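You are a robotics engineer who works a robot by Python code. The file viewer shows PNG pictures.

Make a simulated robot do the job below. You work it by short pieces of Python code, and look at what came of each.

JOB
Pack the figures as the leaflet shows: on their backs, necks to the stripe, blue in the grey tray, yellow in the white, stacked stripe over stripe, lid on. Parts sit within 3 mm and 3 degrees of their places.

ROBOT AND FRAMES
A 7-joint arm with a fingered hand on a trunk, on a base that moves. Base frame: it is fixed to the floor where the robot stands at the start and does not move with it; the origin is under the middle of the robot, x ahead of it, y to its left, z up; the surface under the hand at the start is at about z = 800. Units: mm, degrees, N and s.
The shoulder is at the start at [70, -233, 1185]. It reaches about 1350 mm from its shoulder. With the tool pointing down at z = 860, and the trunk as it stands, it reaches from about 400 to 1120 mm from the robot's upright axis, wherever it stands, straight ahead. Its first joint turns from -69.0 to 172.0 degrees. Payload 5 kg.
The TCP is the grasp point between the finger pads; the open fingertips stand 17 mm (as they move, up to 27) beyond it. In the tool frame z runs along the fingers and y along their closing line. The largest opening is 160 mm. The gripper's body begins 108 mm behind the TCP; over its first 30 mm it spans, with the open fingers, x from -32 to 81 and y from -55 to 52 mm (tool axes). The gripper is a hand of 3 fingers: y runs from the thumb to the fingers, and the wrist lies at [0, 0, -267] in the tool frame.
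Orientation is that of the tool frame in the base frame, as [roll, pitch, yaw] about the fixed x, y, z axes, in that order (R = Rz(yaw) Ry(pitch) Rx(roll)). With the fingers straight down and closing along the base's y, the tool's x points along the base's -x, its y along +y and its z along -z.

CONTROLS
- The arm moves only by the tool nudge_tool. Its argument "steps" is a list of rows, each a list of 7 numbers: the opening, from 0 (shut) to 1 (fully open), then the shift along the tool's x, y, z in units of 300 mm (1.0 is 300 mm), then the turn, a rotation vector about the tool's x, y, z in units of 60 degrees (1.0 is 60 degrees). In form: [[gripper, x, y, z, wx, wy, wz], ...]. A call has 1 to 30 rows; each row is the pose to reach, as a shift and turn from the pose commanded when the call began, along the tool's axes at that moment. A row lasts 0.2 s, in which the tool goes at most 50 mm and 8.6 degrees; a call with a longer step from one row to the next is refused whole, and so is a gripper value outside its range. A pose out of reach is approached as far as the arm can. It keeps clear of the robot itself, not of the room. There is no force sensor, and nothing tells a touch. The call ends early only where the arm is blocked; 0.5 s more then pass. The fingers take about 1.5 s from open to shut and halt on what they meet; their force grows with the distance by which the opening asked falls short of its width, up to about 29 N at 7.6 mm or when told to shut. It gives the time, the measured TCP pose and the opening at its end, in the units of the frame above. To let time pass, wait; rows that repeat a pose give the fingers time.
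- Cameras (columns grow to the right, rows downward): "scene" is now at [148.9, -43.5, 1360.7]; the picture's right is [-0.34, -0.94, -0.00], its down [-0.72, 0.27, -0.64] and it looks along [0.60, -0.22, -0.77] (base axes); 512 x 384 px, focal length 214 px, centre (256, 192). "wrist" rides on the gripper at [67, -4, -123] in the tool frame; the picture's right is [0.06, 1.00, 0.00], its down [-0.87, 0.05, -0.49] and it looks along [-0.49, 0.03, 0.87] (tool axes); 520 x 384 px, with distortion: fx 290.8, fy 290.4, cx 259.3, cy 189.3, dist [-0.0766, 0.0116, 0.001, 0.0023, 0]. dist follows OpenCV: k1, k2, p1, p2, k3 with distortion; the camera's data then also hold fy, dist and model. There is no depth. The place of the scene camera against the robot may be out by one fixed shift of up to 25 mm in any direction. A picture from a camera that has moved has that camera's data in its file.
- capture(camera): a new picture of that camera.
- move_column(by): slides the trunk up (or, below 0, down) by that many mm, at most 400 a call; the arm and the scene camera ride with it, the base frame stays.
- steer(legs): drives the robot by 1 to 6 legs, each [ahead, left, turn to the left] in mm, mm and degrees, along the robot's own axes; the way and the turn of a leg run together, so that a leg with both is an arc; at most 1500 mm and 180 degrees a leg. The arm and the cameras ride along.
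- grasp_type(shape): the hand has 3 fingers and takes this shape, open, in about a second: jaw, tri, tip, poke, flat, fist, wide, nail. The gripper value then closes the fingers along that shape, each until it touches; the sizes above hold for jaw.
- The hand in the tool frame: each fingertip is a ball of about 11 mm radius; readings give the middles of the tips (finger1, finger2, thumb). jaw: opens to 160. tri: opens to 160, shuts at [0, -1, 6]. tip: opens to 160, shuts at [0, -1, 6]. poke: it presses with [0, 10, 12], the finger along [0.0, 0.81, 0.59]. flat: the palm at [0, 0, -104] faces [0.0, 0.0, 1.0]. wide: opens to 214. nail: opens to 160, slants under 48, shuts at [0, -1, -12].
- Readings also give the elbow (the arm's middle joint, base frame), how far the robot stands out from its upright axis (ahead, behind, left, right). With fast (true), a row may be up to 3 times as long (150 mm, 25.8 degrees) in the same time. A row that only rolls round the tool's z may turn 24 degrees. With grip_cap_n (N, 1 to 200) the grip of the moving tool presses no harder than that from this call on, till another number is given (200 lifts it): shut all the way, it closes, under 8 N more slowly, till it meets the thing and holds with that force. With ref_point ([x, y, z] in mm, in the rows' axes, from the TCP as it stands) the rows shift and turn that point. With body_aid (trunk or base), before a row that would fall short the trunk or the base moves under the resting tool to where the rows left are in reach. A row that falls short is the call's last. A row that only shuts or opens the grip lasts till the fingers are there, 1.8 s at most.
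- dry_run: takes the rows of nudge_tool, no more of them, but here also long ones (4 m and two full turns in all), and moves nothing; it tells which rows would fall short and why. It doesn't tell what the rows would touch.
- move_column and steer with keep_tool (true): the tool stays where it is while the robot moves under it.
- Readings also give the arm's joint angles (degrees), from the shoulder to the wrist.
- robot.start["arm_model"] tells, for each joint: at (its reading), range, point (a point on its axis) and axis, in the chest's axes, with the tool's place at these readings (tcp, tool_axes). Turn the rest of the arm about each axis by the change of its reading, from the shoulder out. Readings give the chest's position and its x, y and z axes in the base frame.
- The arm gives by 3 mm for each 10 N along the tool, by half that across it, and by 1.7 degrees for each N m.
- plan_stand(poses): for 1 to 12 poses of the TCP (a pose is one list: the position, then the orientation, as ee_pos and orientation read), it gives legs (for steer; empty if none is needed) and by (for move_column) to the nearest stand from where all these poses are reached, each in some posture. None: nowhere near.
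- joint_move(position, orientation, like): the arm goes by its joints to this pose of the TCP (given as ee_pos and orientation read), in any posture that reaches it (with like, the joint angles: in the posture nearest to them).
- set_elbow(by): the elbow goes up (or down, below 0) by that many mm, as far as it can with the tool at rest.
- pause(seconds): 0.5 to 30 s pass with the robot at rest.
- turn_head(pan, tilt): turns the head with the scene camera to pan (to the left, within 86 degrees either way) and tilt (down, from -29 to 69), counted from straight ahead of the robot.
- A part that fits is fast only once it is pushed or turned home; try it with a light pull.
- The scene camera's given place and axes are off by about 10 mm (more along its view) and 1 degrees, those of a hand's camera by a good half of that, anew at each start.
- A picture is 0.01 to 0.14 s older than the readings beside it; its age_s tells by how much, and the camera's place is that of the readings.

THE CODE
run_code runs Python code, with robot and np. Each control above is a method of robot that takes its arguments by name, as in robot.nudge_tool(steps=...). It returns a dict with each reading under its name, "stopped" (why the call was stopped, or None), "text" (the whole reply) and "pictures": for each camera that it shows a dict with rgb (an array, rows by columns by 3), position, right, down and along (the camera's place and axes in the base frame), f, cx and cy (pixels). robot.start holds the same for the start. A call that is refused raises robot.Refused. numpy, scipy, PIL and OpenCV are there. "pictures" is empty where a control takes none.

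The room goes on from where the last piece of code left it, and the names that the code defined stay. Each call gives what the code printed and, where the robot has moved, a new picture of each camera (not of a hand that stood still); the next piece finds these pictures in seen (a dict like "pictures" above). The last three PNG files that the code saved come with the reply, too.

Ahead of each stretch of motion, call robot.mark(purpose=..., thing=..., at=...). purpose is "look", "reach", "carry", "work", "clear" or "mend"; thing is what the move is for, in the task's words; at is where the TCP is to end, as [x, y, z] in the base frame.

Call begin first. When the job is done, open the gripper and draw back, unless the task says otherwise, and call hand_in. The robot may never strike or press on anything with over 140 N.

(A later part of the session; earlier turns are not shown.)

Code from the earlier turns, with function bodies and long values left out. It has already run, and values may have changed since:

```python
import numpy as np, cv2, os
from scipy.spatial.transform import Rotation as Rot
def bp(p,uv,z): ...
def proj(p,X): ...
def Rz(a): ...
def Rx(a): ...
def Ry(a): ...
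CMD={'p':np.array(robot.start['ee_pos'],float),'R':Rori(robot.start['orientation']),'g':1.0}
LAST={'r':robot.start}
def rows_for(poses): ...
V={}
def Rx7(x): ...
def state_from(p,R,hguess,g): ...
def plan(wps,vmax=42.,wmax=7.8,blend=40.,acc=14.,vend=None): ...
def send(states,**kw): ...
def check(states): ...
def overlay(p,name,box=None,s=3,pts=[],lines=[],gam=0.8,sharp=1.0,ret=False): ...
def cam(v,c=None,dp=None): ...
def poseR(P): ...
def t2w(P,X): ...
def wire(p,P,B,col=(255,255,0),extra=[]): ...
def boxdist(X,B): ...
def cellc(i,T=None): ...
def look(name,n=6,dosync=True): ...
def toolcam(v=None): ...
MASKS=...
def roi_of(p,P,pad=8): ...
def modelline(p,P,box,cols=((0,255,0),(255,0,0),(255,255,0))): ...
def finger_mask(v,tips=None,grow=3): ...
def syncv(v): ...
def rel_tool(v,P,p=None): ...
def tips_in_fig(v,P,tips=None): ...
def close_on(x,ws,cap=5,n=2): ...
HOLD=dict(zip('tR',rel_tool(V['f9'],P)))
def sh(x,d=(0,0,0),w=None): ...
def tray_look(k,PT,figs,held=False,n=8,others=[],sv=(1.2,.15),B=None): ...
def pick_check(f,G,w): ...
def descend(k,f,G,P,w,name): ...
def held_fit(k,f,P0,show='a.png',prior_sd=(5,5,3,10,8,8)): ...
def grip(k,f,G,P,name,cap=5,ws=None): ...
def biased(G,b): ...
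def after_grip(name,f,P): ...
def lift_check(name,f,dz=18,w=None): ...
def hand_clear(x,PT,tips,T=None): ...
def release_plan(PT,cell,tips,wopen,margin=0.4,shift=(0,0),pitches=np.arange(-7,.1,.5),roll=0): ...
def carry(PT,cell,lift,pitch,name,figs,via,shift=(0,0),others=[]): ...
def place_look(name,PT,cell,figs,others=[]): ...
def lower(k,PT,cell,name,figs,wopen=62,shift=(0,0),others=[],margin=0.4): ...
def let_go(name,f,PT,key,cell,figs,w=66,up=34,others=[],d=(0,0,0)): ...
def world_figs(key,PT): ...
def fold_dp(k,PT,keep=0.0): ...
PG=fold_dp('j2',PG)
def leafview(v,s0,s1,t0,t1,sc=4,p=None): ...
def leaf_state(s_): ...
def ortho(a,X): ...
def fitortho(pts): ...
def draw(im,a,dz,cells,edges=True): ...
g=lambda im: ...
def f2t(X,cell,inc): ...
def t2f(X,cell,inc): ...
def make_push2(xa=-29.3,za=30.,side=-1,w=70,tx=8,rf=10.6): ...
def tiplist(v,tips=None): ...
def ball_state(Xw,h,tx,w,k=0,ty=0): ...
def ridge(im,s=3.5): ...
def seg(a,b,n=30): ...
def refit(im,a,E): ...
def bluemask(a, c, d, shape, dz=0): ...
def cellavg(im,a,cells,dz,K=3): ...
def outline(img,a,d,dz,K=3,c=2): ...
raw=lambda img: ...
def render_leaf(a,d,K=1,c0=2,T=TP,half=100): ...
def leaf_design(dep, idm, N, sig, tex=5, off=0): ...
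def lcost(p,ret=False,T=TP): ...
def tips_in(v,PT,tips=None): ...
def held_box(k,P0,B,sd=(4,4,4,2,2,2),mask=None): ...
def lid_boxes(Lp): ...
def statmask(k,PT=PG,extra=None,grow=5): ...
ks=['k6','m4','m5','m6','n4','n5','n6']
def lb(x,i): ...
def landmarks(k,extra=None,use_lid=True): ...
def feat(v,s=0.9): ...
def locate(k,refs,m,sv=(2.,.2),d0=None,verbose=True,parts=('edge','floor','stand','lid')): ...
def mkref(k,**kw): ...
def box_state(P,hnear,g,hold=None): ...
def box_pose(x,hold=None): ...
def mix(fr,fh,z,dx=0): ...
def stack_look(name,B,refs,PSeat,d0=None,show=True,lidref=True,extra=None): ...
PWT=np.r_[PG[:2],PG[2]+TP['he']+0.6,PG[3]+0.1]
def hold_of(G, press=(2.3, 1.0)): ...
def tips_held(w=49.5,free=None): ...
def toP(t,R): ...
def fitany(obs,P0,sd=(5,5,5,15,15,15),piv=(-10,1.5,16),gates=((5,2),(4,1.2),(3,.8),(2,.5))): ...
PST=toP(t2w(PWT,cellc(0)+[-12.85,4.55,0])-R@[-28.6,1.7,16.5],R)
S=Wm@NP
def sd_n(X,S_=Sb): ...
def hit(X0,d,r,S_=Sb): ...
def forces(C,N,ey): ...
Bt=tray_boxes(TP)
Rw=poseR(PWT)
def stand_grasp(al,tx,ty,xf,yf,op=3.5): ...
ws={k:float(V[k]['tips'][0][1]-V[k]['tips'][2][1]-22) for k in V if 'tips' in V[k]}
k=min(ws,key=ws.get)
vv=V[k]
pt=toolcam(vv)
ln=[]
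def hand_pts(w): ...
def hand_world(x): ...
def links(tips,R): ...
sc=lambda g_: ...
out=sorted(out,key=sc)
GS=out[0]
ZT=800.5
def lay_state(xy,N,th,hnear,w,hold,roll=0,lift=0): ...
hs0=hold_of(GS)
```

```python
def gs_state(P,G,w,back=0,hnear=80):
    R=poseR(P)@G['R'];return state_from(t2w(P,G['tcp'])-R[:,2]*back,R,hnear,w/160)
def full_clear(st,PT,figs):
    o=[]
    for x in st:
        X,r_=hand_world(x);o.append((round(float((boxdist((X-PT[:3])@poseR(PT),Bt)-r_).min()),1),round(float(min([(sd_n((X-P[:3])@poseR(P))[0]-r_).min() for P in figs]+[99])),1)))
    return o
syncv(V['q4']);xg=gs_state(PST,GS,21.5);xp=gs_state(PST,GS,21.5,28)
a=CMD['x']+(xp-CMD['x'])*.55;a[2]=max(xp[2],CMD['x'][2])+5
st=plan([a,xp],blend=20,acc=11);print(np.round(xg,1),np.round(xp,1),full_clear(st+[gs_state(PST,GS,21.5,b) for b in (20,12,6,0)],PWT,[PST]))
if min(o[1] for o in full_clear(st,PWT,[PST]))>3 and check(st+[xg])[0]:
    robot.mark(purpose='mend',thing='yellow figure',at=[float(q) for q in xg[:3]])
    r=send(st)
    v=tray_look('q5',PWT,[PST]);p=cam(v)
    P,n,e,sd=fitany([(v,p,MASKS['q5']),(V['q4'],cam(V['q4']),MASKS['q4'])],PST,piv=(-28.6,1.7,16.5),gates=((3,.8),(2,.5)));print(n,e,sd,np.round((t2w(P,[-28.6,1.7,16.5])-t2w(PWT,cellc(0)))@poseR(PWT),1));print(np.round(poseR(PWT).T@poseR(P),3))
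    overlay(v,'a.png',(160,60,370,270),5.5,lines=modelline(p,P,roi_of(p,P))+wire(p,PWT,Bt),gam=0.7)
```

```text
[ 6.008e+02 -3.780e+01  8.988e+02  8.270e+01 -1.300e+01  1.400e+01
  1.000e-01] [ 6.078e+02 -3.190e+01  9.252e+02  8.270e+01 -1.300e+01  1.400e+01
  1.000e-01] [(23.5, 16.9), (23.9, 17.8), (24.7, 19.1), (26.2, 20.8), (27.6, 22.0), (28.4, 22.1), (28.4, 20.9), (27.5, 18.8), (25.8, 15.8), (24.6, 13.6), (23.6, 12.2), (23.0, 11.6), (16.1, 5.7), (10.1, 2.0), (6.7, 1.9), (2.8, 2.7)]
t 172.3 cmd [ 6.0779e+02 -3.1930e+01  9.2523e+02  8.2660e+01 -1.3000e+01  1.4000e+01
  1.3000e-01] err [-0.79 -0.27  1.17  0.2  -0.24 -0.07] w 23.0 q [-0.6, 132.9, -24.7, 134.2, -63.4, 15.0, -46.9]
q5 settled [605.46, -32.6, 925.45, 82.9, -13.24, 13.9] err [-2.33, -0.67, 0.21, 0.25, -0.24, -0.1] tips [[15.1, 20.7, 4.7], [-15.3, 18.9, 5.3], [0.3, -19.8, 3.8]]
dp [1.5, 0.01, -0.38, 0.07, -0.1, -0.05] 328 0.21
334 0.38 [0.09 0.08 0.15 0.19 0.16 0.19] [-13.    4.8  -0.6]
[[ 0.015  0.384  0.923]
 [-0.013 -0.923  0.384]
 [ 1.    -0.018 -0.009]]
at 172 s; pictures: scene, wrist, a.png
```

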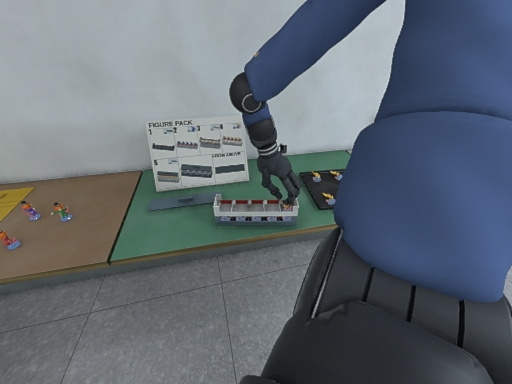

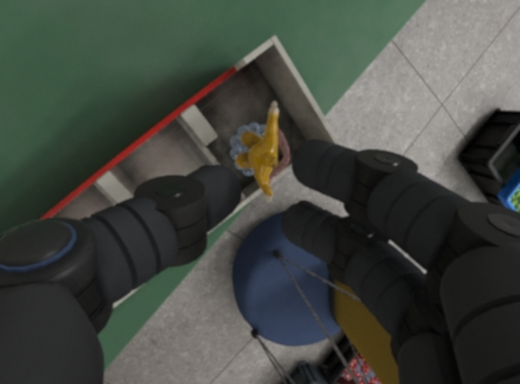

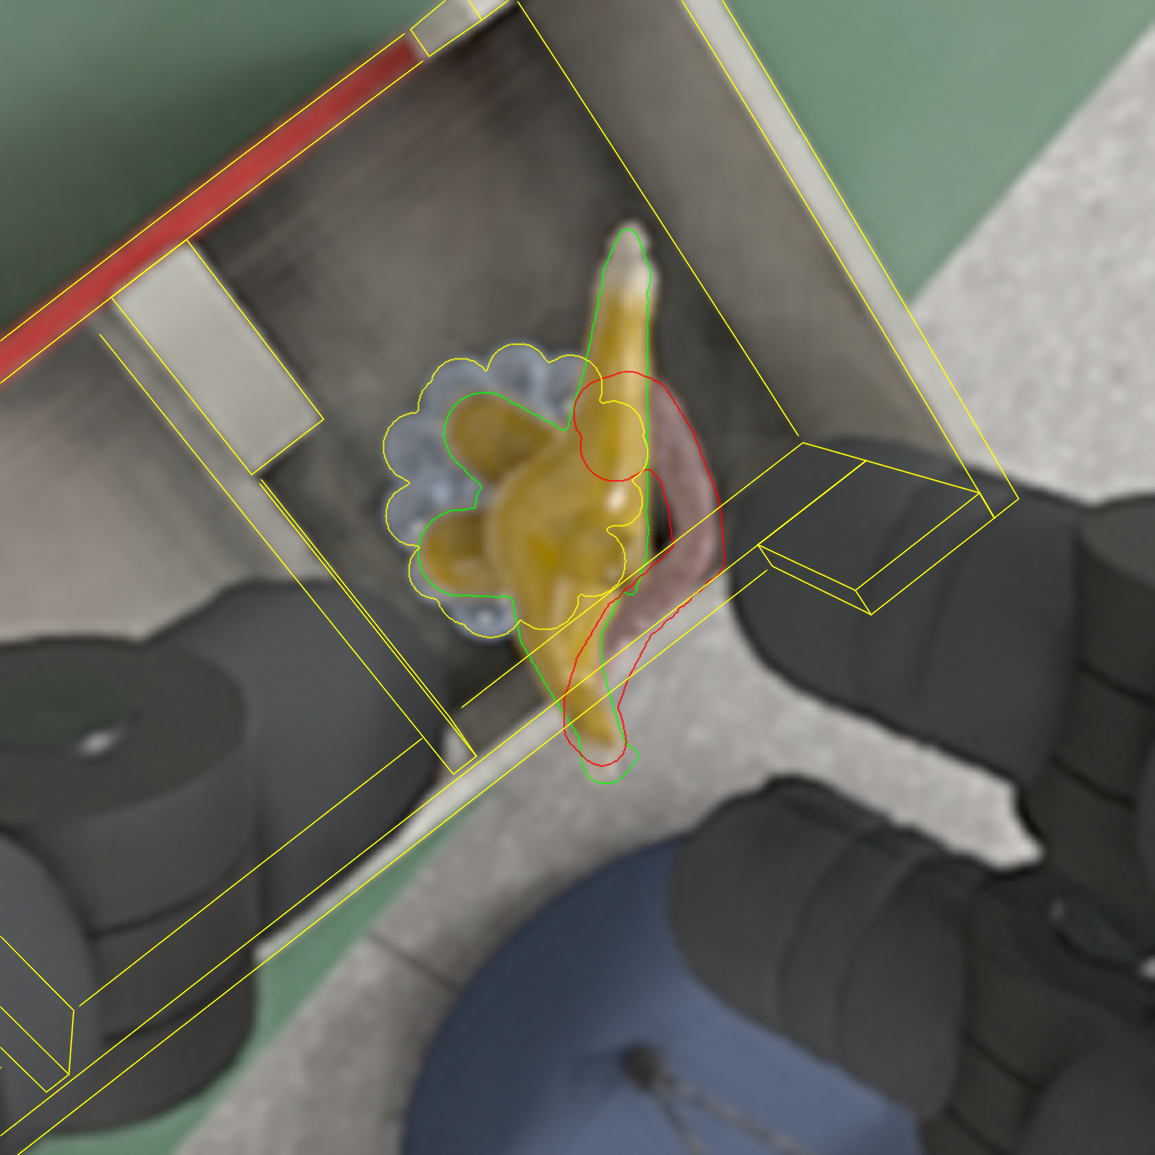

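```python
R=Rz(PWT[3]+22.6-180)@Ry(-90);PST=toP(t2w(PWT,cellc(0)+[-12.8,4.6,0])-R@[-28.6,1.7,16.5],R)
syncv(V['q5']);xg=gs_state(PST,GS,26);eyh=Rx7(xg)[:,1]
st=[sh(gs_state(PST,GS,26,b),-eyh*1.2) for b in (25.5,21,15.5,10,5.5,2,0)]
print(full_clear(st,PWT,[PST]))
r=send(st)
v=tray_look('q6',PWT,[PST]);p=cam(v)
P,n,e,sd=fitany([(v,p,MASKS['q6'])],PST,sd=(3,3,.5,2,2,5),piv=(-28.6,1.7,16.5),gates=((3,.8),(2,.5)));print(n,e,sd,np.round((t2w(P,[-28.6,1.7,16.5])-t2w(PWT,cellc(0)))@poseR(PWT),1));print(np.round(poseR(PWT).T@poseR(P),3))
t_,R_=rel_tool(v,P);print('tcp off (tool)',np.round((-t_@R_-GS['tcp'])@GS['R'],1),'tips',np.round(tips_in_fig(v,P),1).tolist(),'gaps',np.round(sd_n(tips_in_fig(v,P))[0]-[10.6,10.6,11.3],1))
overlay(v,'a.png',(160,70,370,280),5.5,lines=modelline(p,P,roi_of(p,P))+wire(p,PWT,Bt),gam=0.7)
```

```text
[(20.6, 10.3), (16.7, 7.1), (12.3, 4.2), (8.5, 2.8), (6.1, 3.0), (3.5, 3.6), (2.2, 3.9)]
t 174.2 cmd [ 6.0199e+02 -3.8010e+01  8.9851e+02  8.2460e+01 -1.3000e+01  1.4000e+01
  1.6000e-01] err [-0.19 -0.59  1.29 -0.3   0.17  0.32] w 26.7 q [-2.0, 130.7, -25.9, 134.1, -62.9, 11.6, -46.0]
q6 settled [602.01, -37.02, 898.62, 82.42, -12.89, 14.27] err [0.02, 1.0, 0.12, -0.04, 0.11, 0.27] tips [[15.3, 23.0, 6.4], [-15.5, 22.2, 5.5], [-0.3, -25.3, 5.2]]
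dp [0.38, -0.87, 0.15, -0.02, -0.0, -0.17] 400 0.22
200 0.41 [0.11 0.11 0.3  0.22 0.17 0.22] [-13.1   4.8   0.4]
[[ 0.025  0.375  0.927]
 [-0.008 -0.927  0.375]
 [ 1.    -0.016 -0.02 ]]
tcp off (tool) [-1.1 -1.2  0. ] tips [[19.2, 18.5, 6.3], [11.6, -7.6, -8.3], [5.9, -16.7, 40.4]] gaps [4.4 3.3 5.6]
at 174 s; pictures: scene, wrist, a.png
```

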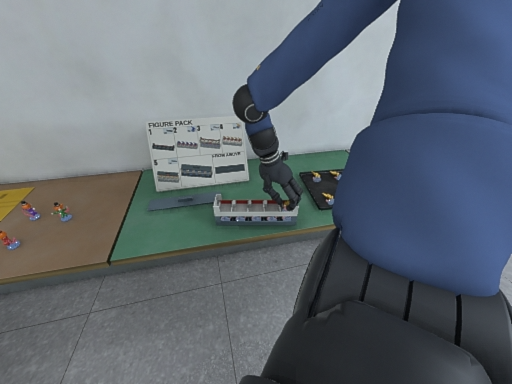

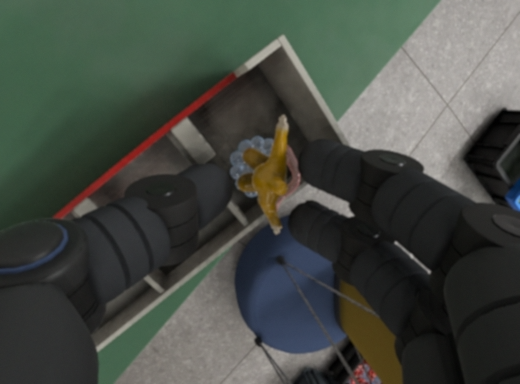

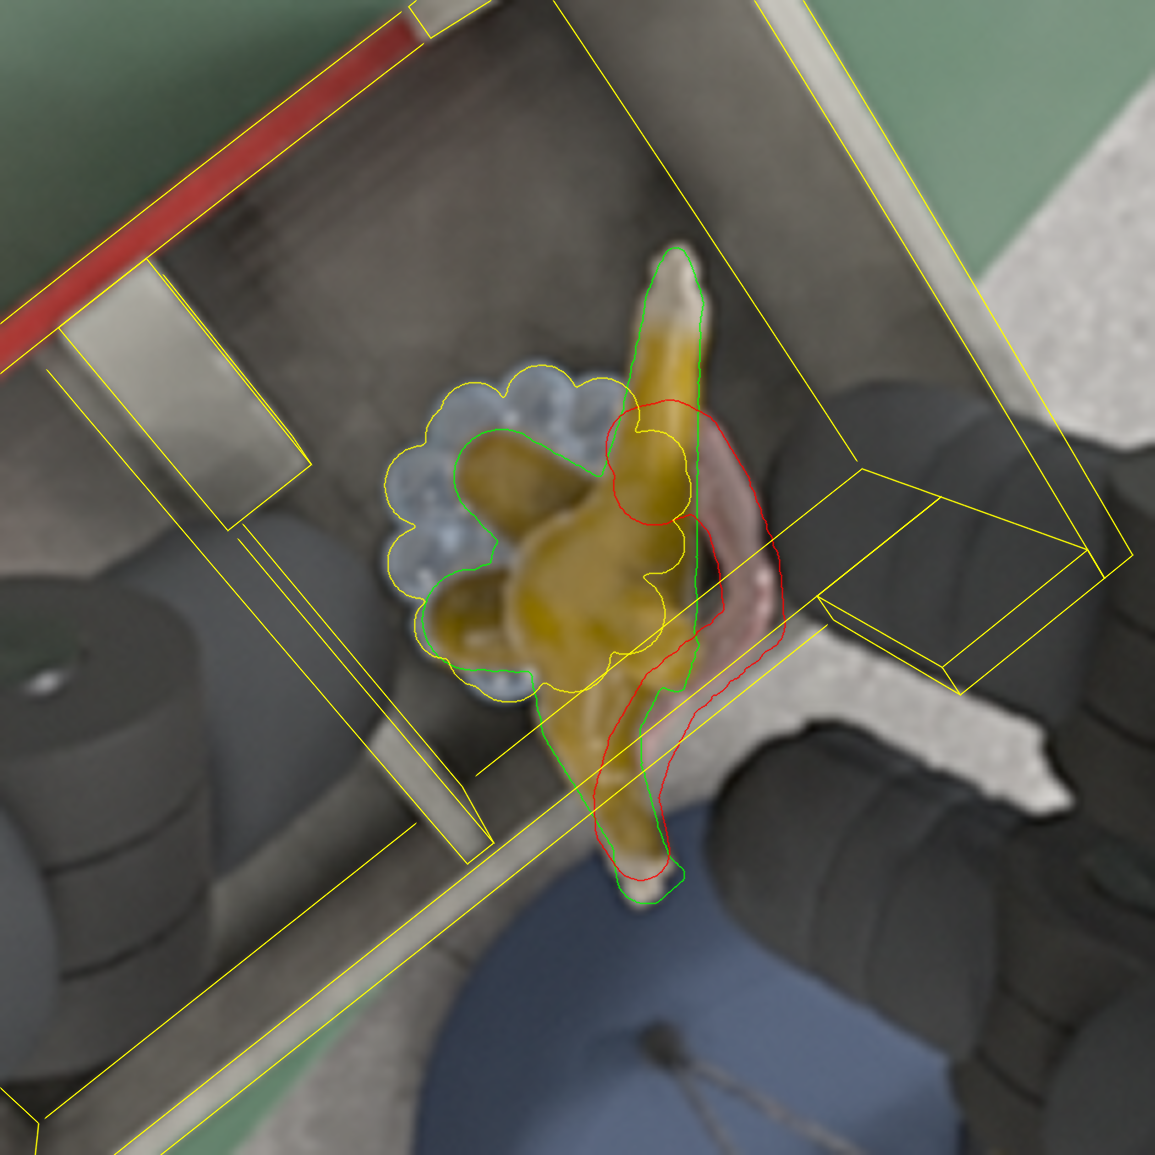

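```python
syncv(V['q6']);x=gs_state(P,GS,26)
close_on(x,[22.7,19.4,16.1,12.8,9.5,6.2,2.9,2.9],cap=4)
def held_any(name,P0,sd=(4,4,4,10,10,10),box=(160,70,370,280),s=5.5):
    v=look(name,8,dosync=False);MASKS[name]=finger_mask(v);v['dp']=np.r_[CMD['x'][:3]-v['tp'],0,0,0];p=cam(v)
    P0=held_pose2(v) if P0 is None else P0
    P,n,e,sd_=fitany([(v,p,MASKS[name])],P0,sd=sd);t,R=rel_tool(v,P)
    print('moved',np.round(t2w(P,[10,0,18])-t2w(P0,[10,0,18]),1),np.round(Rot.from_matrix(poseR(P0).T@poseR(P)).as_rotvec(degrees=True),1),n,e,'tips',np.round(tips_in_fig(v,P),1).tolist(),'gaps',np.round(sd_n(tips_in_fig(v,P))[0]-[10.6,10.6,11.3],1))
    HOLD.update(t=t,R=R);overlay(v,'a.png',box,s,lines=modelline(p,P,roi_of(p,P)),gam=0.7);return P
def held_pose2(v):
    dp=v['dp'];tp=v['tp']+dp[:3];tR=Rot.from_rotvec(dp[3:],degrees=True).as_matrix()@v['tR'];return toP(tp+tR@HOLD['t'],tR@HOLD['R'])
Ph=held_any('q7',P)
```

```text
t 177.3 cmd [ 6.0116e+02 -3.8710e+01  8.9929e+02  8.2100e+01 -1.3560e+01  1.2600e+01
  2.0000e-02] err [ 0.64 -0.09  1.71  0.03 -0.03 -0.38] w 11.1 q [-0.9, 130.5, -27.0, 133.0, -62.5, 13.8, -47.6]
[[15.0, 15.7, 5.8], [-15.7, 15.0, 5.8], [0.0, -15.8, 3.3]]
q7 settled [600.2, -38.4, 898.79, 82.2, -13.57, 12.29] err [-0.96, 0.31, -0.5, 0.11, -0.01, -0.31] tips [[15.0, 15.7, 5.8], [-15.7, 15.0, 5.8], [0.0, -15.8, 3.3]]
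moved [ 0.3 -0.1 -0.4] [-5.2  0.1 -0.1] 143 0.39 tips [[18.6, 16.8, 13.1], [11.3, -7.7, -3.9], [10.5, -12.5, 30.4]] gaps [-2.1 -0.3 -1.9]
at 177 s; pictures: scene, wrist, a.png
```

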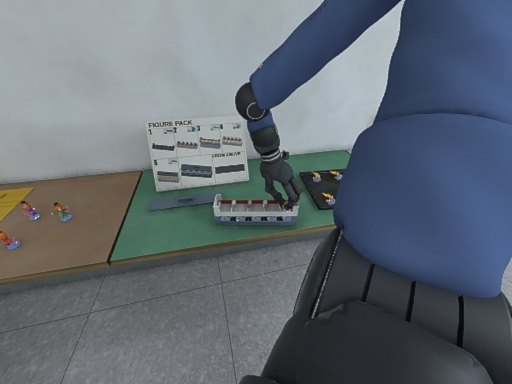

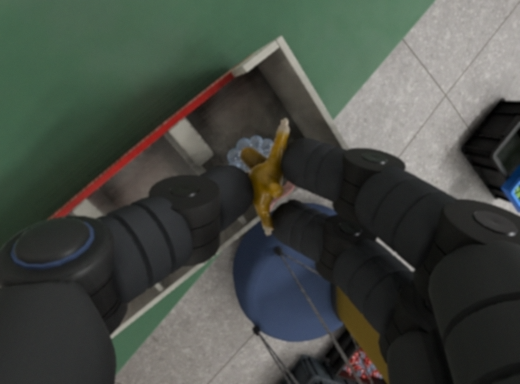

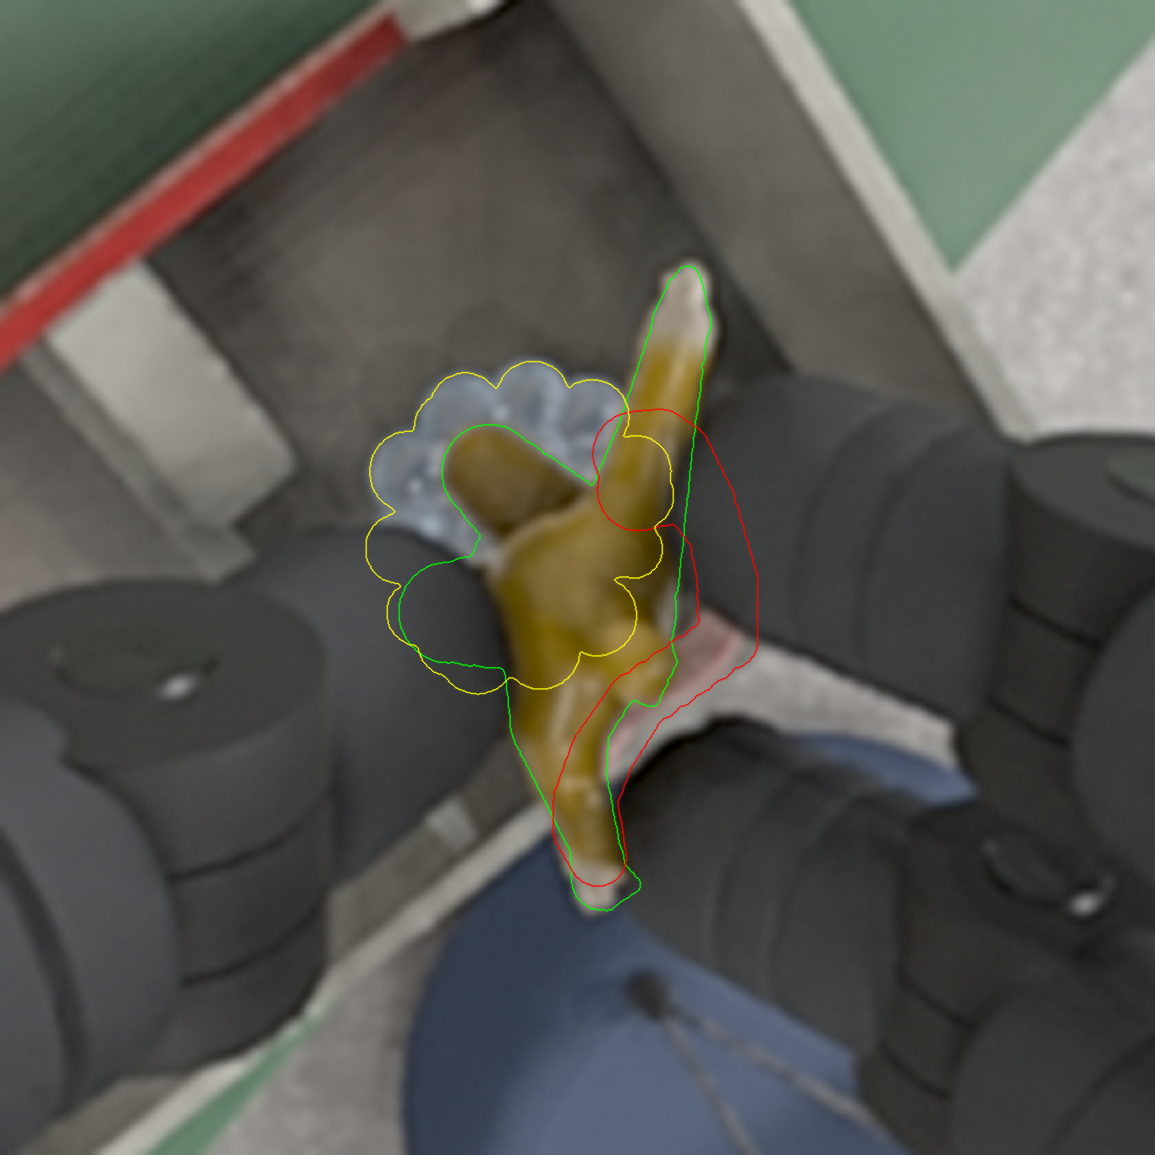

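```python
x0=CMD['x'].copy();x0[6]=0;ext=poseR(PWT)[:,0]
robot.mark(purpose='mend',thing='yellow figure',at=[665.,-203.,840.])
r=send([sh(x0,ext*a+[0,0,z]) for a,z in ((.4,2.5),(1.5,9),(2.5,17),(3,22))]);print(r['fingertips'])
Ph=held_any('q8',None)
for N in (43,20,0):
  for th in (35,):
    x=lay_state([640,-215],N,th,-20,10,HOLD);X,r_=hand_world(x);X2,_=hand_world(sh(x,(0,0,0),20));print(N,th,np.round(x[:6],1),'floor',np.round((X[:,2]-r_-ZT).min(),1),np.round((X2[:,2]-r_-ZT).min(),1),'stack',round((boxdist((X-PWT[:3])@Rw,Bt)-r_).min()))
    a=CMD['x']+(x-CMD['x'])*.5;a[2]=960
    print(robot.dry_run(steps=rows_for([(s_[:3],Rx7(s_),0) for s_ in (a,sh(x,(0,0,40)),x)]))['text'][:400])
```

```text
t 178.5 cmd [602.69 -41.29 921.29  82.1  -13.56  12.6    0.  ] err [-1.99 -0.61  0.21  0.04  0.07 -0.39] w 10.3 q [0.9, 132.2, -27.1, 132.7, -63.1, 16.1, -48.8]
[[15.0, 15.7, 5.8], [-14.5, 13.7, 6.1], [0.0, -15.8, 3.3]]
q8 settled [601.22, -42.44, 920.96, 82.19, -13.46, 12.38] err [-1.47, -1.14, -0.33, 0.09, 0.11, -0.22] tips [[15.0, 15.7, 5.8], [-14.5, 13.7, 6.1], [0.0, -15.8, 3.3]]
moved [-0.2  0.1 -1.2] [0.2 0.5 0.9] 130 0.34 tips [[20.2, 16.5, 13.4], [12.4, -7.6, -1.9], [11.4, -12.6, 30.7]] gaps [-1.8 -1.5 -1.6]
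43 35 [ 665.3 -201.2  839.8  -22.6   35.5   40.4] floor 8.0 5.3 stack 71
every row is in reach
fingertips at the last pose, as now bent (base frame): [[653.0, -183.0, 838.0], [672.0, -199.0, 821.0], [660.0, -216.0, 847.0]]
20 35 [ 668.7 -212.2  839.8  -45.6   35.5   40.4] floor 8.0 5.3 stack 106
every row is in reach
fingertips at the last pose, as now bent (base frame): [[665.0, -190.0, 838.0], [676.0, -213.0, 821.0], [658.0, -224.0, 847.0]]
0 35 [ 667.9 -222.1  839.8  -65.6   35.5   40.4] floor 8.0 5.3 stack 118
every row is in reach
fingertips at the last pose, as now bent (base frame): [[672.0, -201.0, 838.0], [674.0, -225.0, 821.0], [654.0, -230.0, 847.0]]
at 179 s; pictures: scene, wrist, a.png
```

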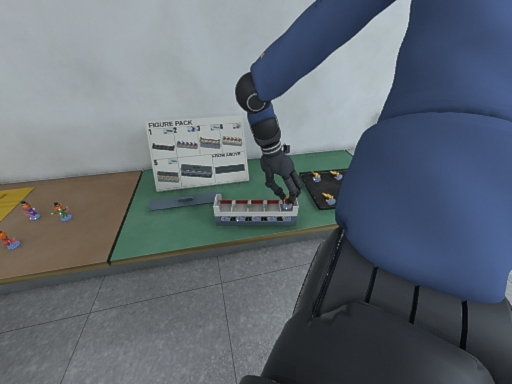

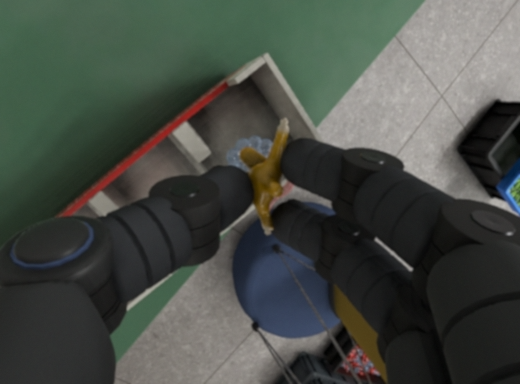

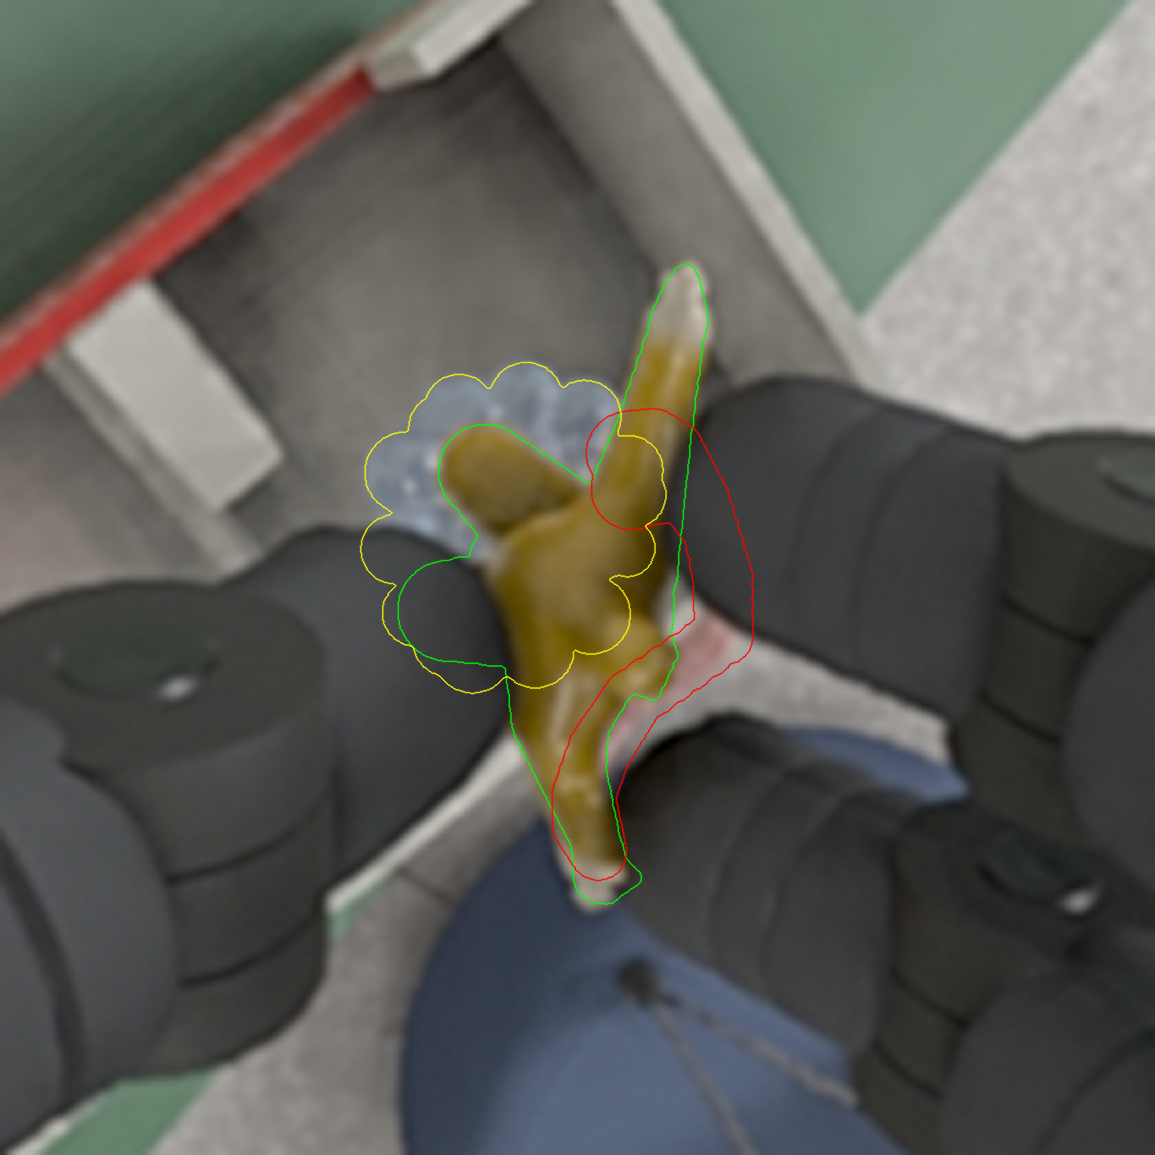

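```python
x0=CMD['x'].copy();xl=lay_state([640,-215],25,34,-40,0,HOLD);xl[6]=0;xh=sh(xl,(0,0,10))
def mix(fr,fo,z):
    a=x0+(xh-x0)*fr;a[3:6]=x0[3:6]+(xh[3:6]-x0[3:6])*fo;a[2]=z;return a
st=plan([mix(0.03,0.04,960),mix(.55,.45,950),mix(.97,.97,880),xh],blend=30,acc=12,vend=7)
o=[]
for s_ in st:
    R=Rx7(s_);Xf=s_[:3]+(HOLD['t']+S[:,:3]@HOLD['R'].T)@R.T;X,r_=hand_world(s_)
    o.append((round((boxdist((Xf-PWT[:3])@Rw,Bt)-S[:,3]).min()),round((boxdist((X-PWT[:3])@Rw,Bt)-r_).min()),round(min((Xf[:,2]-S[:,3]).min(),(X[:,2]-r_).min())-ZT)))
print(len(st),o)
if min(a[0] for a in o)>=4 and min(a[1] for a in o)>8 and check(st)[0]:
    r=send(st);print(r['fingertips'])
    Ph=held_any('q9',None);v=V['q9'];print('low point by reading',round((t2w(Ph,S[:,:3])[:,2]-S[:,3]).min()-v['dp'][2],1))
```

```text
22 [(13, 24, 82), (17, 39, 100), (19, 47, 107), (15, 48, 109), (11, 46, 107), (11, 42, 106), (19, 40, 104), (31, 42, 102), (43, 46, 99), (49, 49, 95), (56, 49, 90), (63, 48, 83), (69, 49, 76), (73, 52, 69), (76, 59, 63), (81, 66, 56), (87, 73, 49), (92, 82, 43), (97, 90, 36), (101, 97, 26), (103, 101, 15), (104, 102, 10)]
t 183.5 cmd [ 668.94 -209.37  849.32  -40.85   36.5    40.77    0.  ] err [-0.44 -1.03 -0.42  0.25 -0.18  0.24] w 10.2 q [-58.5, 141.6, -17.7, 83.0, -74.5, 52.8, 35.3]
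[[15.0, 15.7, 5.8], [-14.5, 13.7, 6.1], [0.0, -15.8, 3.3]]
q9 settled [667.98, -210.61, 849.12, -40.38, 36.28, 41.19] err [-0.96, -1.24, -0.2, 0.47, -0.22, 0.42] tips [[15.0, 15.7, 5.8], [-14.5, 13.7, 6.1], [0.0, -15.8, 3.3]]
moved [-0.4 -0.2 -0.3] [-0.1 -0.9 -0.9] 126 0.29 tips [[20.4, 16.6, 13.2], [12.7, -7.5, -1.9], [12.4, -12.6, 30.6]] gaps [-1.5 -1.3 -1.6]
low point by reading 809.7
at 184 s; pictures: scene, wrist, a.png
```

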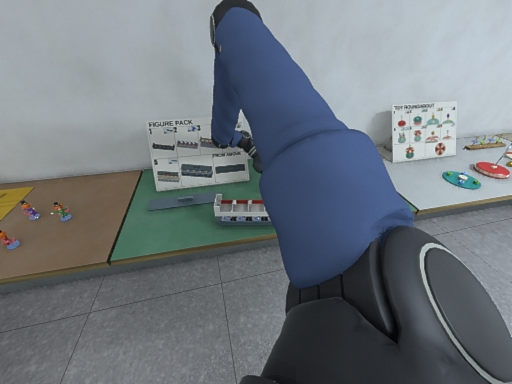

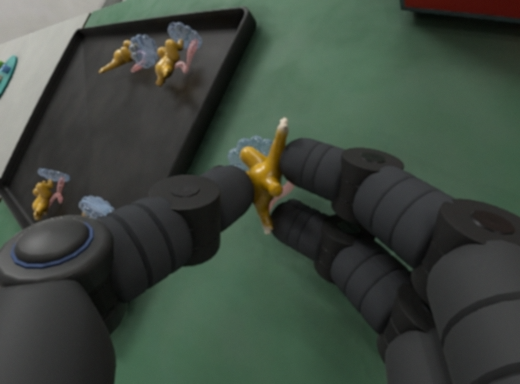

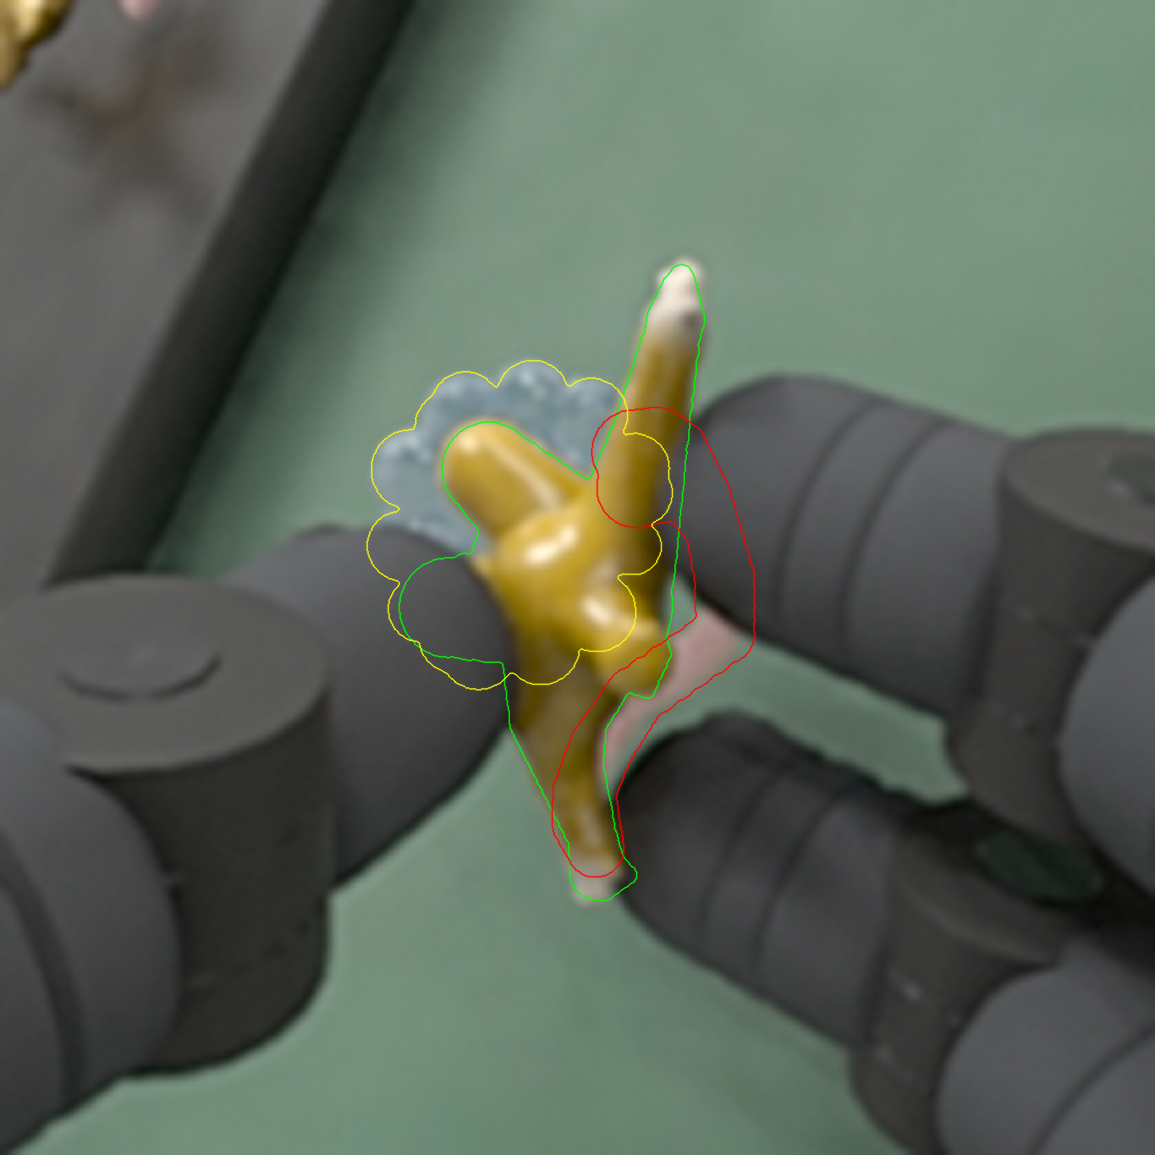

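```python
print(LAST['r']['elbow'])
x0=CMD['x'].copy();dzl=809.7-ZT
nd=np.array([np.cos(np.radians(33)),np.sin(np.radians(33)),0]);xb=sh(x0,(0,0,-dzl))
st=[sh(x0,(0,0,-dzl*a)) for a in (.3,.65,.9,1)]
st+=[sh(xb,(0,0,0),w) for w in (10,14,18)]+[sh(xb,nd*d+[0,0,z],w) for d,z,w in ((2,0,22),(5,0,25.5),(9,0,25.5),(14,0,25.5),(20,0,25.5),(27,0,25.5),(35,1,25.5),(42,5,25.5),(46,11,25.5))]
print([round(float((hand_world(s_)[0][:,2]-hand_world(s_)[1]).min()-ZT),1) for s_ in st]);print(check(st))
print(robot.dry_run(steps=rows_for([(s_[:3],Rx7(s_),0) for s_ in (st[-1],)]))['text'][:400])
```

```text
[733.2, 31.2, 1379.7]
[16.0, 12.8, 10.5, 9.6, 7.9, 7.1, 6.0, 4.9, 4.0, 4.0, 4.0, 4.0, 4.0, 5.0, 9.0, 15.0]
(True, 'every row is in reach')
every row is in reach
fingertips at the last pose, as now bent (base frame): [[702.0, -163.0, 849.0], [714.0, -184.0, 832.0], [698.0, -197.0, 859.0]]
at 184 s; pictures: scene, wrist
```

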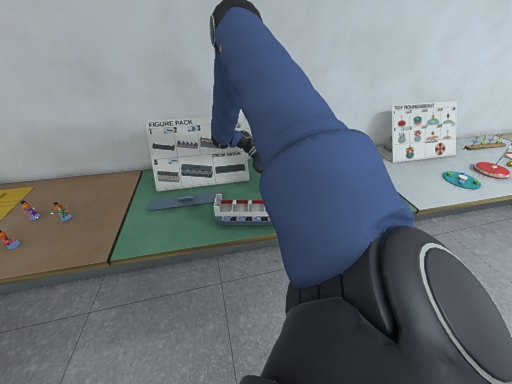

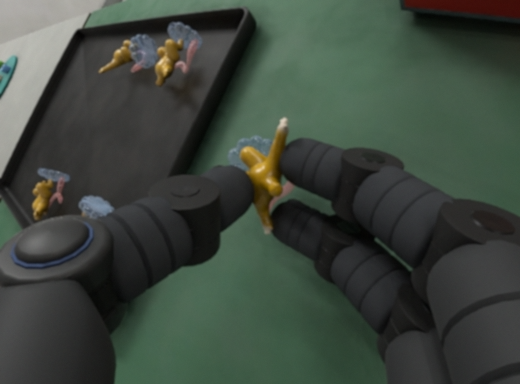

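```python
r=send(st)
v=look('q10',8,dosync=False);MASKS['q10']=finger_mask(v);v['dp']=np.zeros(6);p=cam(v)
overlay(v,'a.png',(160,50,370,260),5.5,gam=0.7)
```

```text
t 187.5 cmd [ 7.0752e+02 -1.8432e+02  8.5112e+02 -4.0850e+01  3.6500e+01  4.0770e+01
  1.6000e-01] err [ 0.08 -0.08  0.88  0.39 -0.22  0.34] w 26.7 q [-60.6, 144.4, -15.5, 81.2, -76.1, 56.0, 35.0]
q10 settled [705.92, -183.96, 852.26, -40.46, 36.28, 41.08] err [-1.6, 0.36, 1.13, 0.39, -0.23, 0.32] tips [[14.7, 24.1, 6.4], [-14.8, 22.5, 6.8], [-0.3, -25.2, 5.4]]
at 188 s; pictures: scene, wrist, a.png
```

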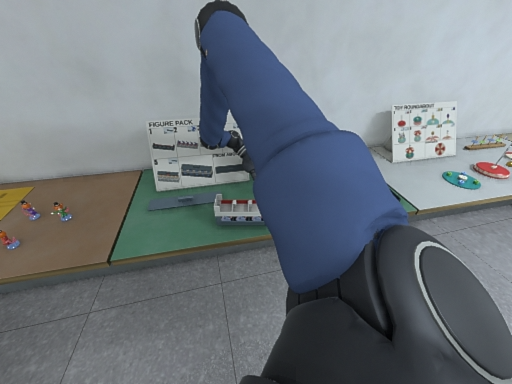

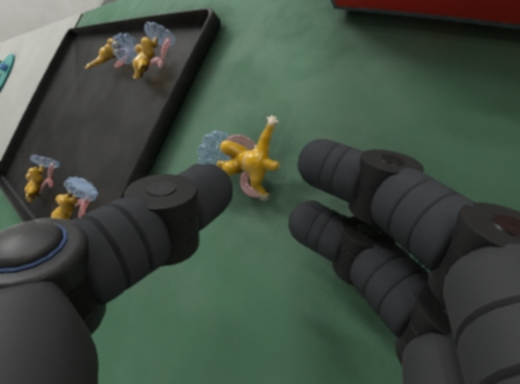

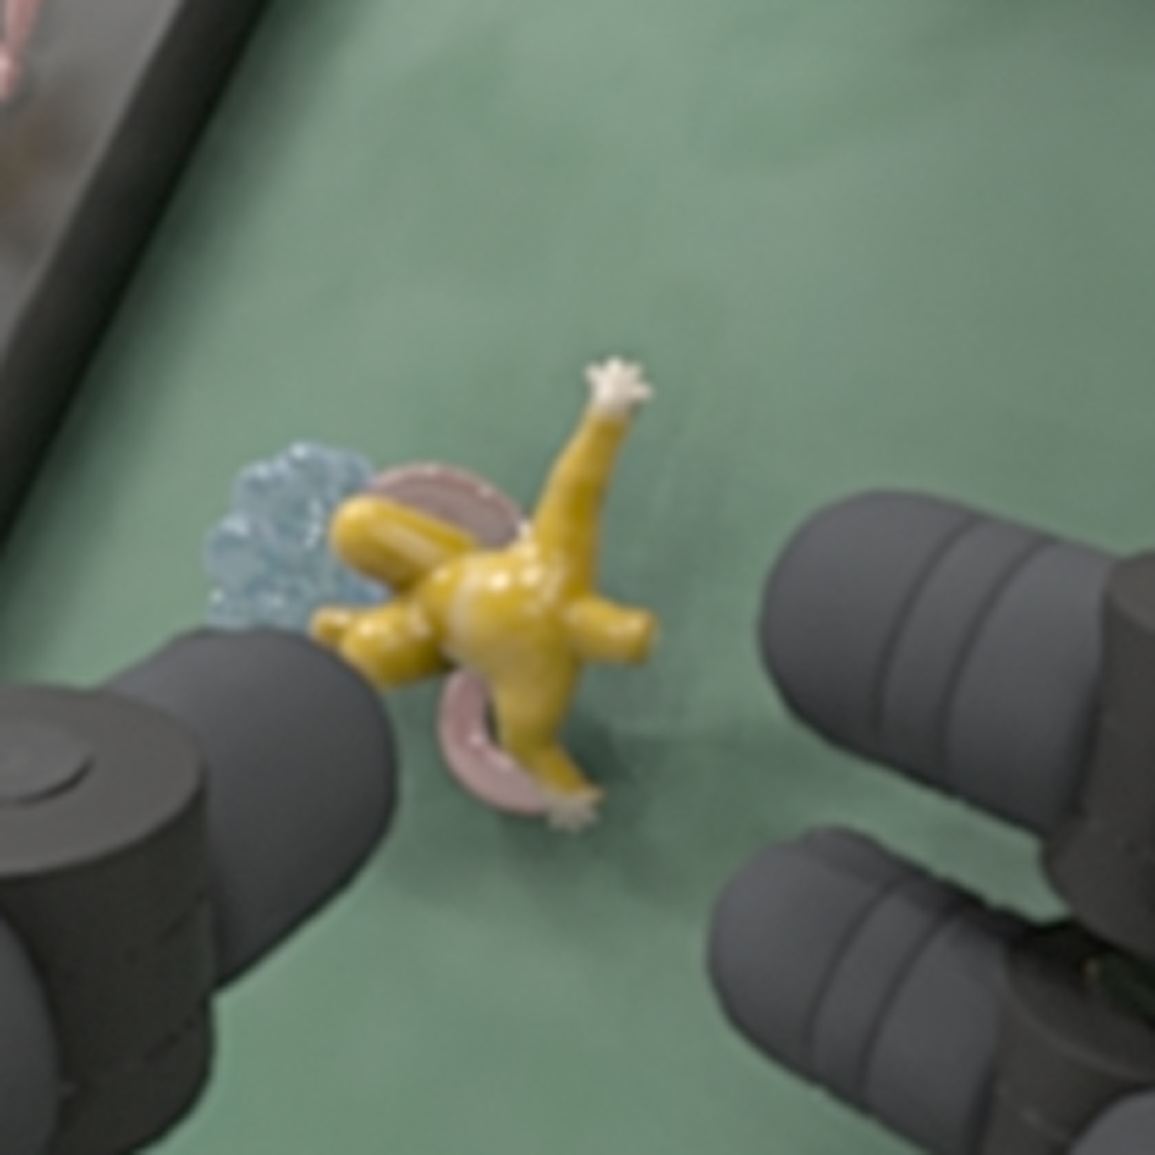

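```python
Xc=bp(p,np.array([160+510/5.5,50+600/5.5]),800.5+24);res_=[]
for yw in (5,15,25,35,45):
    P0=np.r_[Xc[:2],800.5,yw,0,0];P0[:2]-=(Rz(yw)@[10,1,0])[:2]
    P,n,e,sd=fitany([(v,p,MASKS['q10'])],P0,sd=(8,8,1,3,3,15));res_.append((n/(e+.2),P));print(yw,np.round(P,1),n,e)
P=max(res_,key=lambda r:r[0])[1];P,n,e,sd=fitany([(v,p,MASKS['q10'])],P,gates=((3,.8),(2,.5)));print(np.round(P,1),n,e,sd)
overlay(v,'a.png',(180,90,310,220),7,lines=modelline(p,P,roi_of(p,P)),gam=0.7)
overlay(V['q9'],'b.png',(380,0,520,50),9,gam=0.45,lines=wire(cam(V['q9']),PG,Bt));overlay(v,'c.png',(320,0,520,50),7,gam=0.45)
```

```text
5 [ 653.6 -194.5  800.6    3.2    1.5    4.2] 68 0.57
15 [ 654.  -194.7  799.4   15.1    1.9    5.6] 89 0.62
25 [ 6.579e+02 -1.979e+02  8.000e+02  2.750e+01  7.000e-01 -2.200e+00] 95 0.65
35 [ 657.6 -199.4  800.1   37.     0.     1.5] 85 0.52
45 [ 6.571e+02 -2.009e+02  7.994e+02  4.660e+01 -5.000e-01 -2.000e-01] 188 0.23
[ 6.569e+02 -2.010e+02  7.991e+02  4.650e+01 -6.000e-01 -1.000e-01] 190 0.22 [0.41 0.22 0.46 0.35 0.48 0.25]
at 188 s; pictures: a.png, b.png, c.png
```

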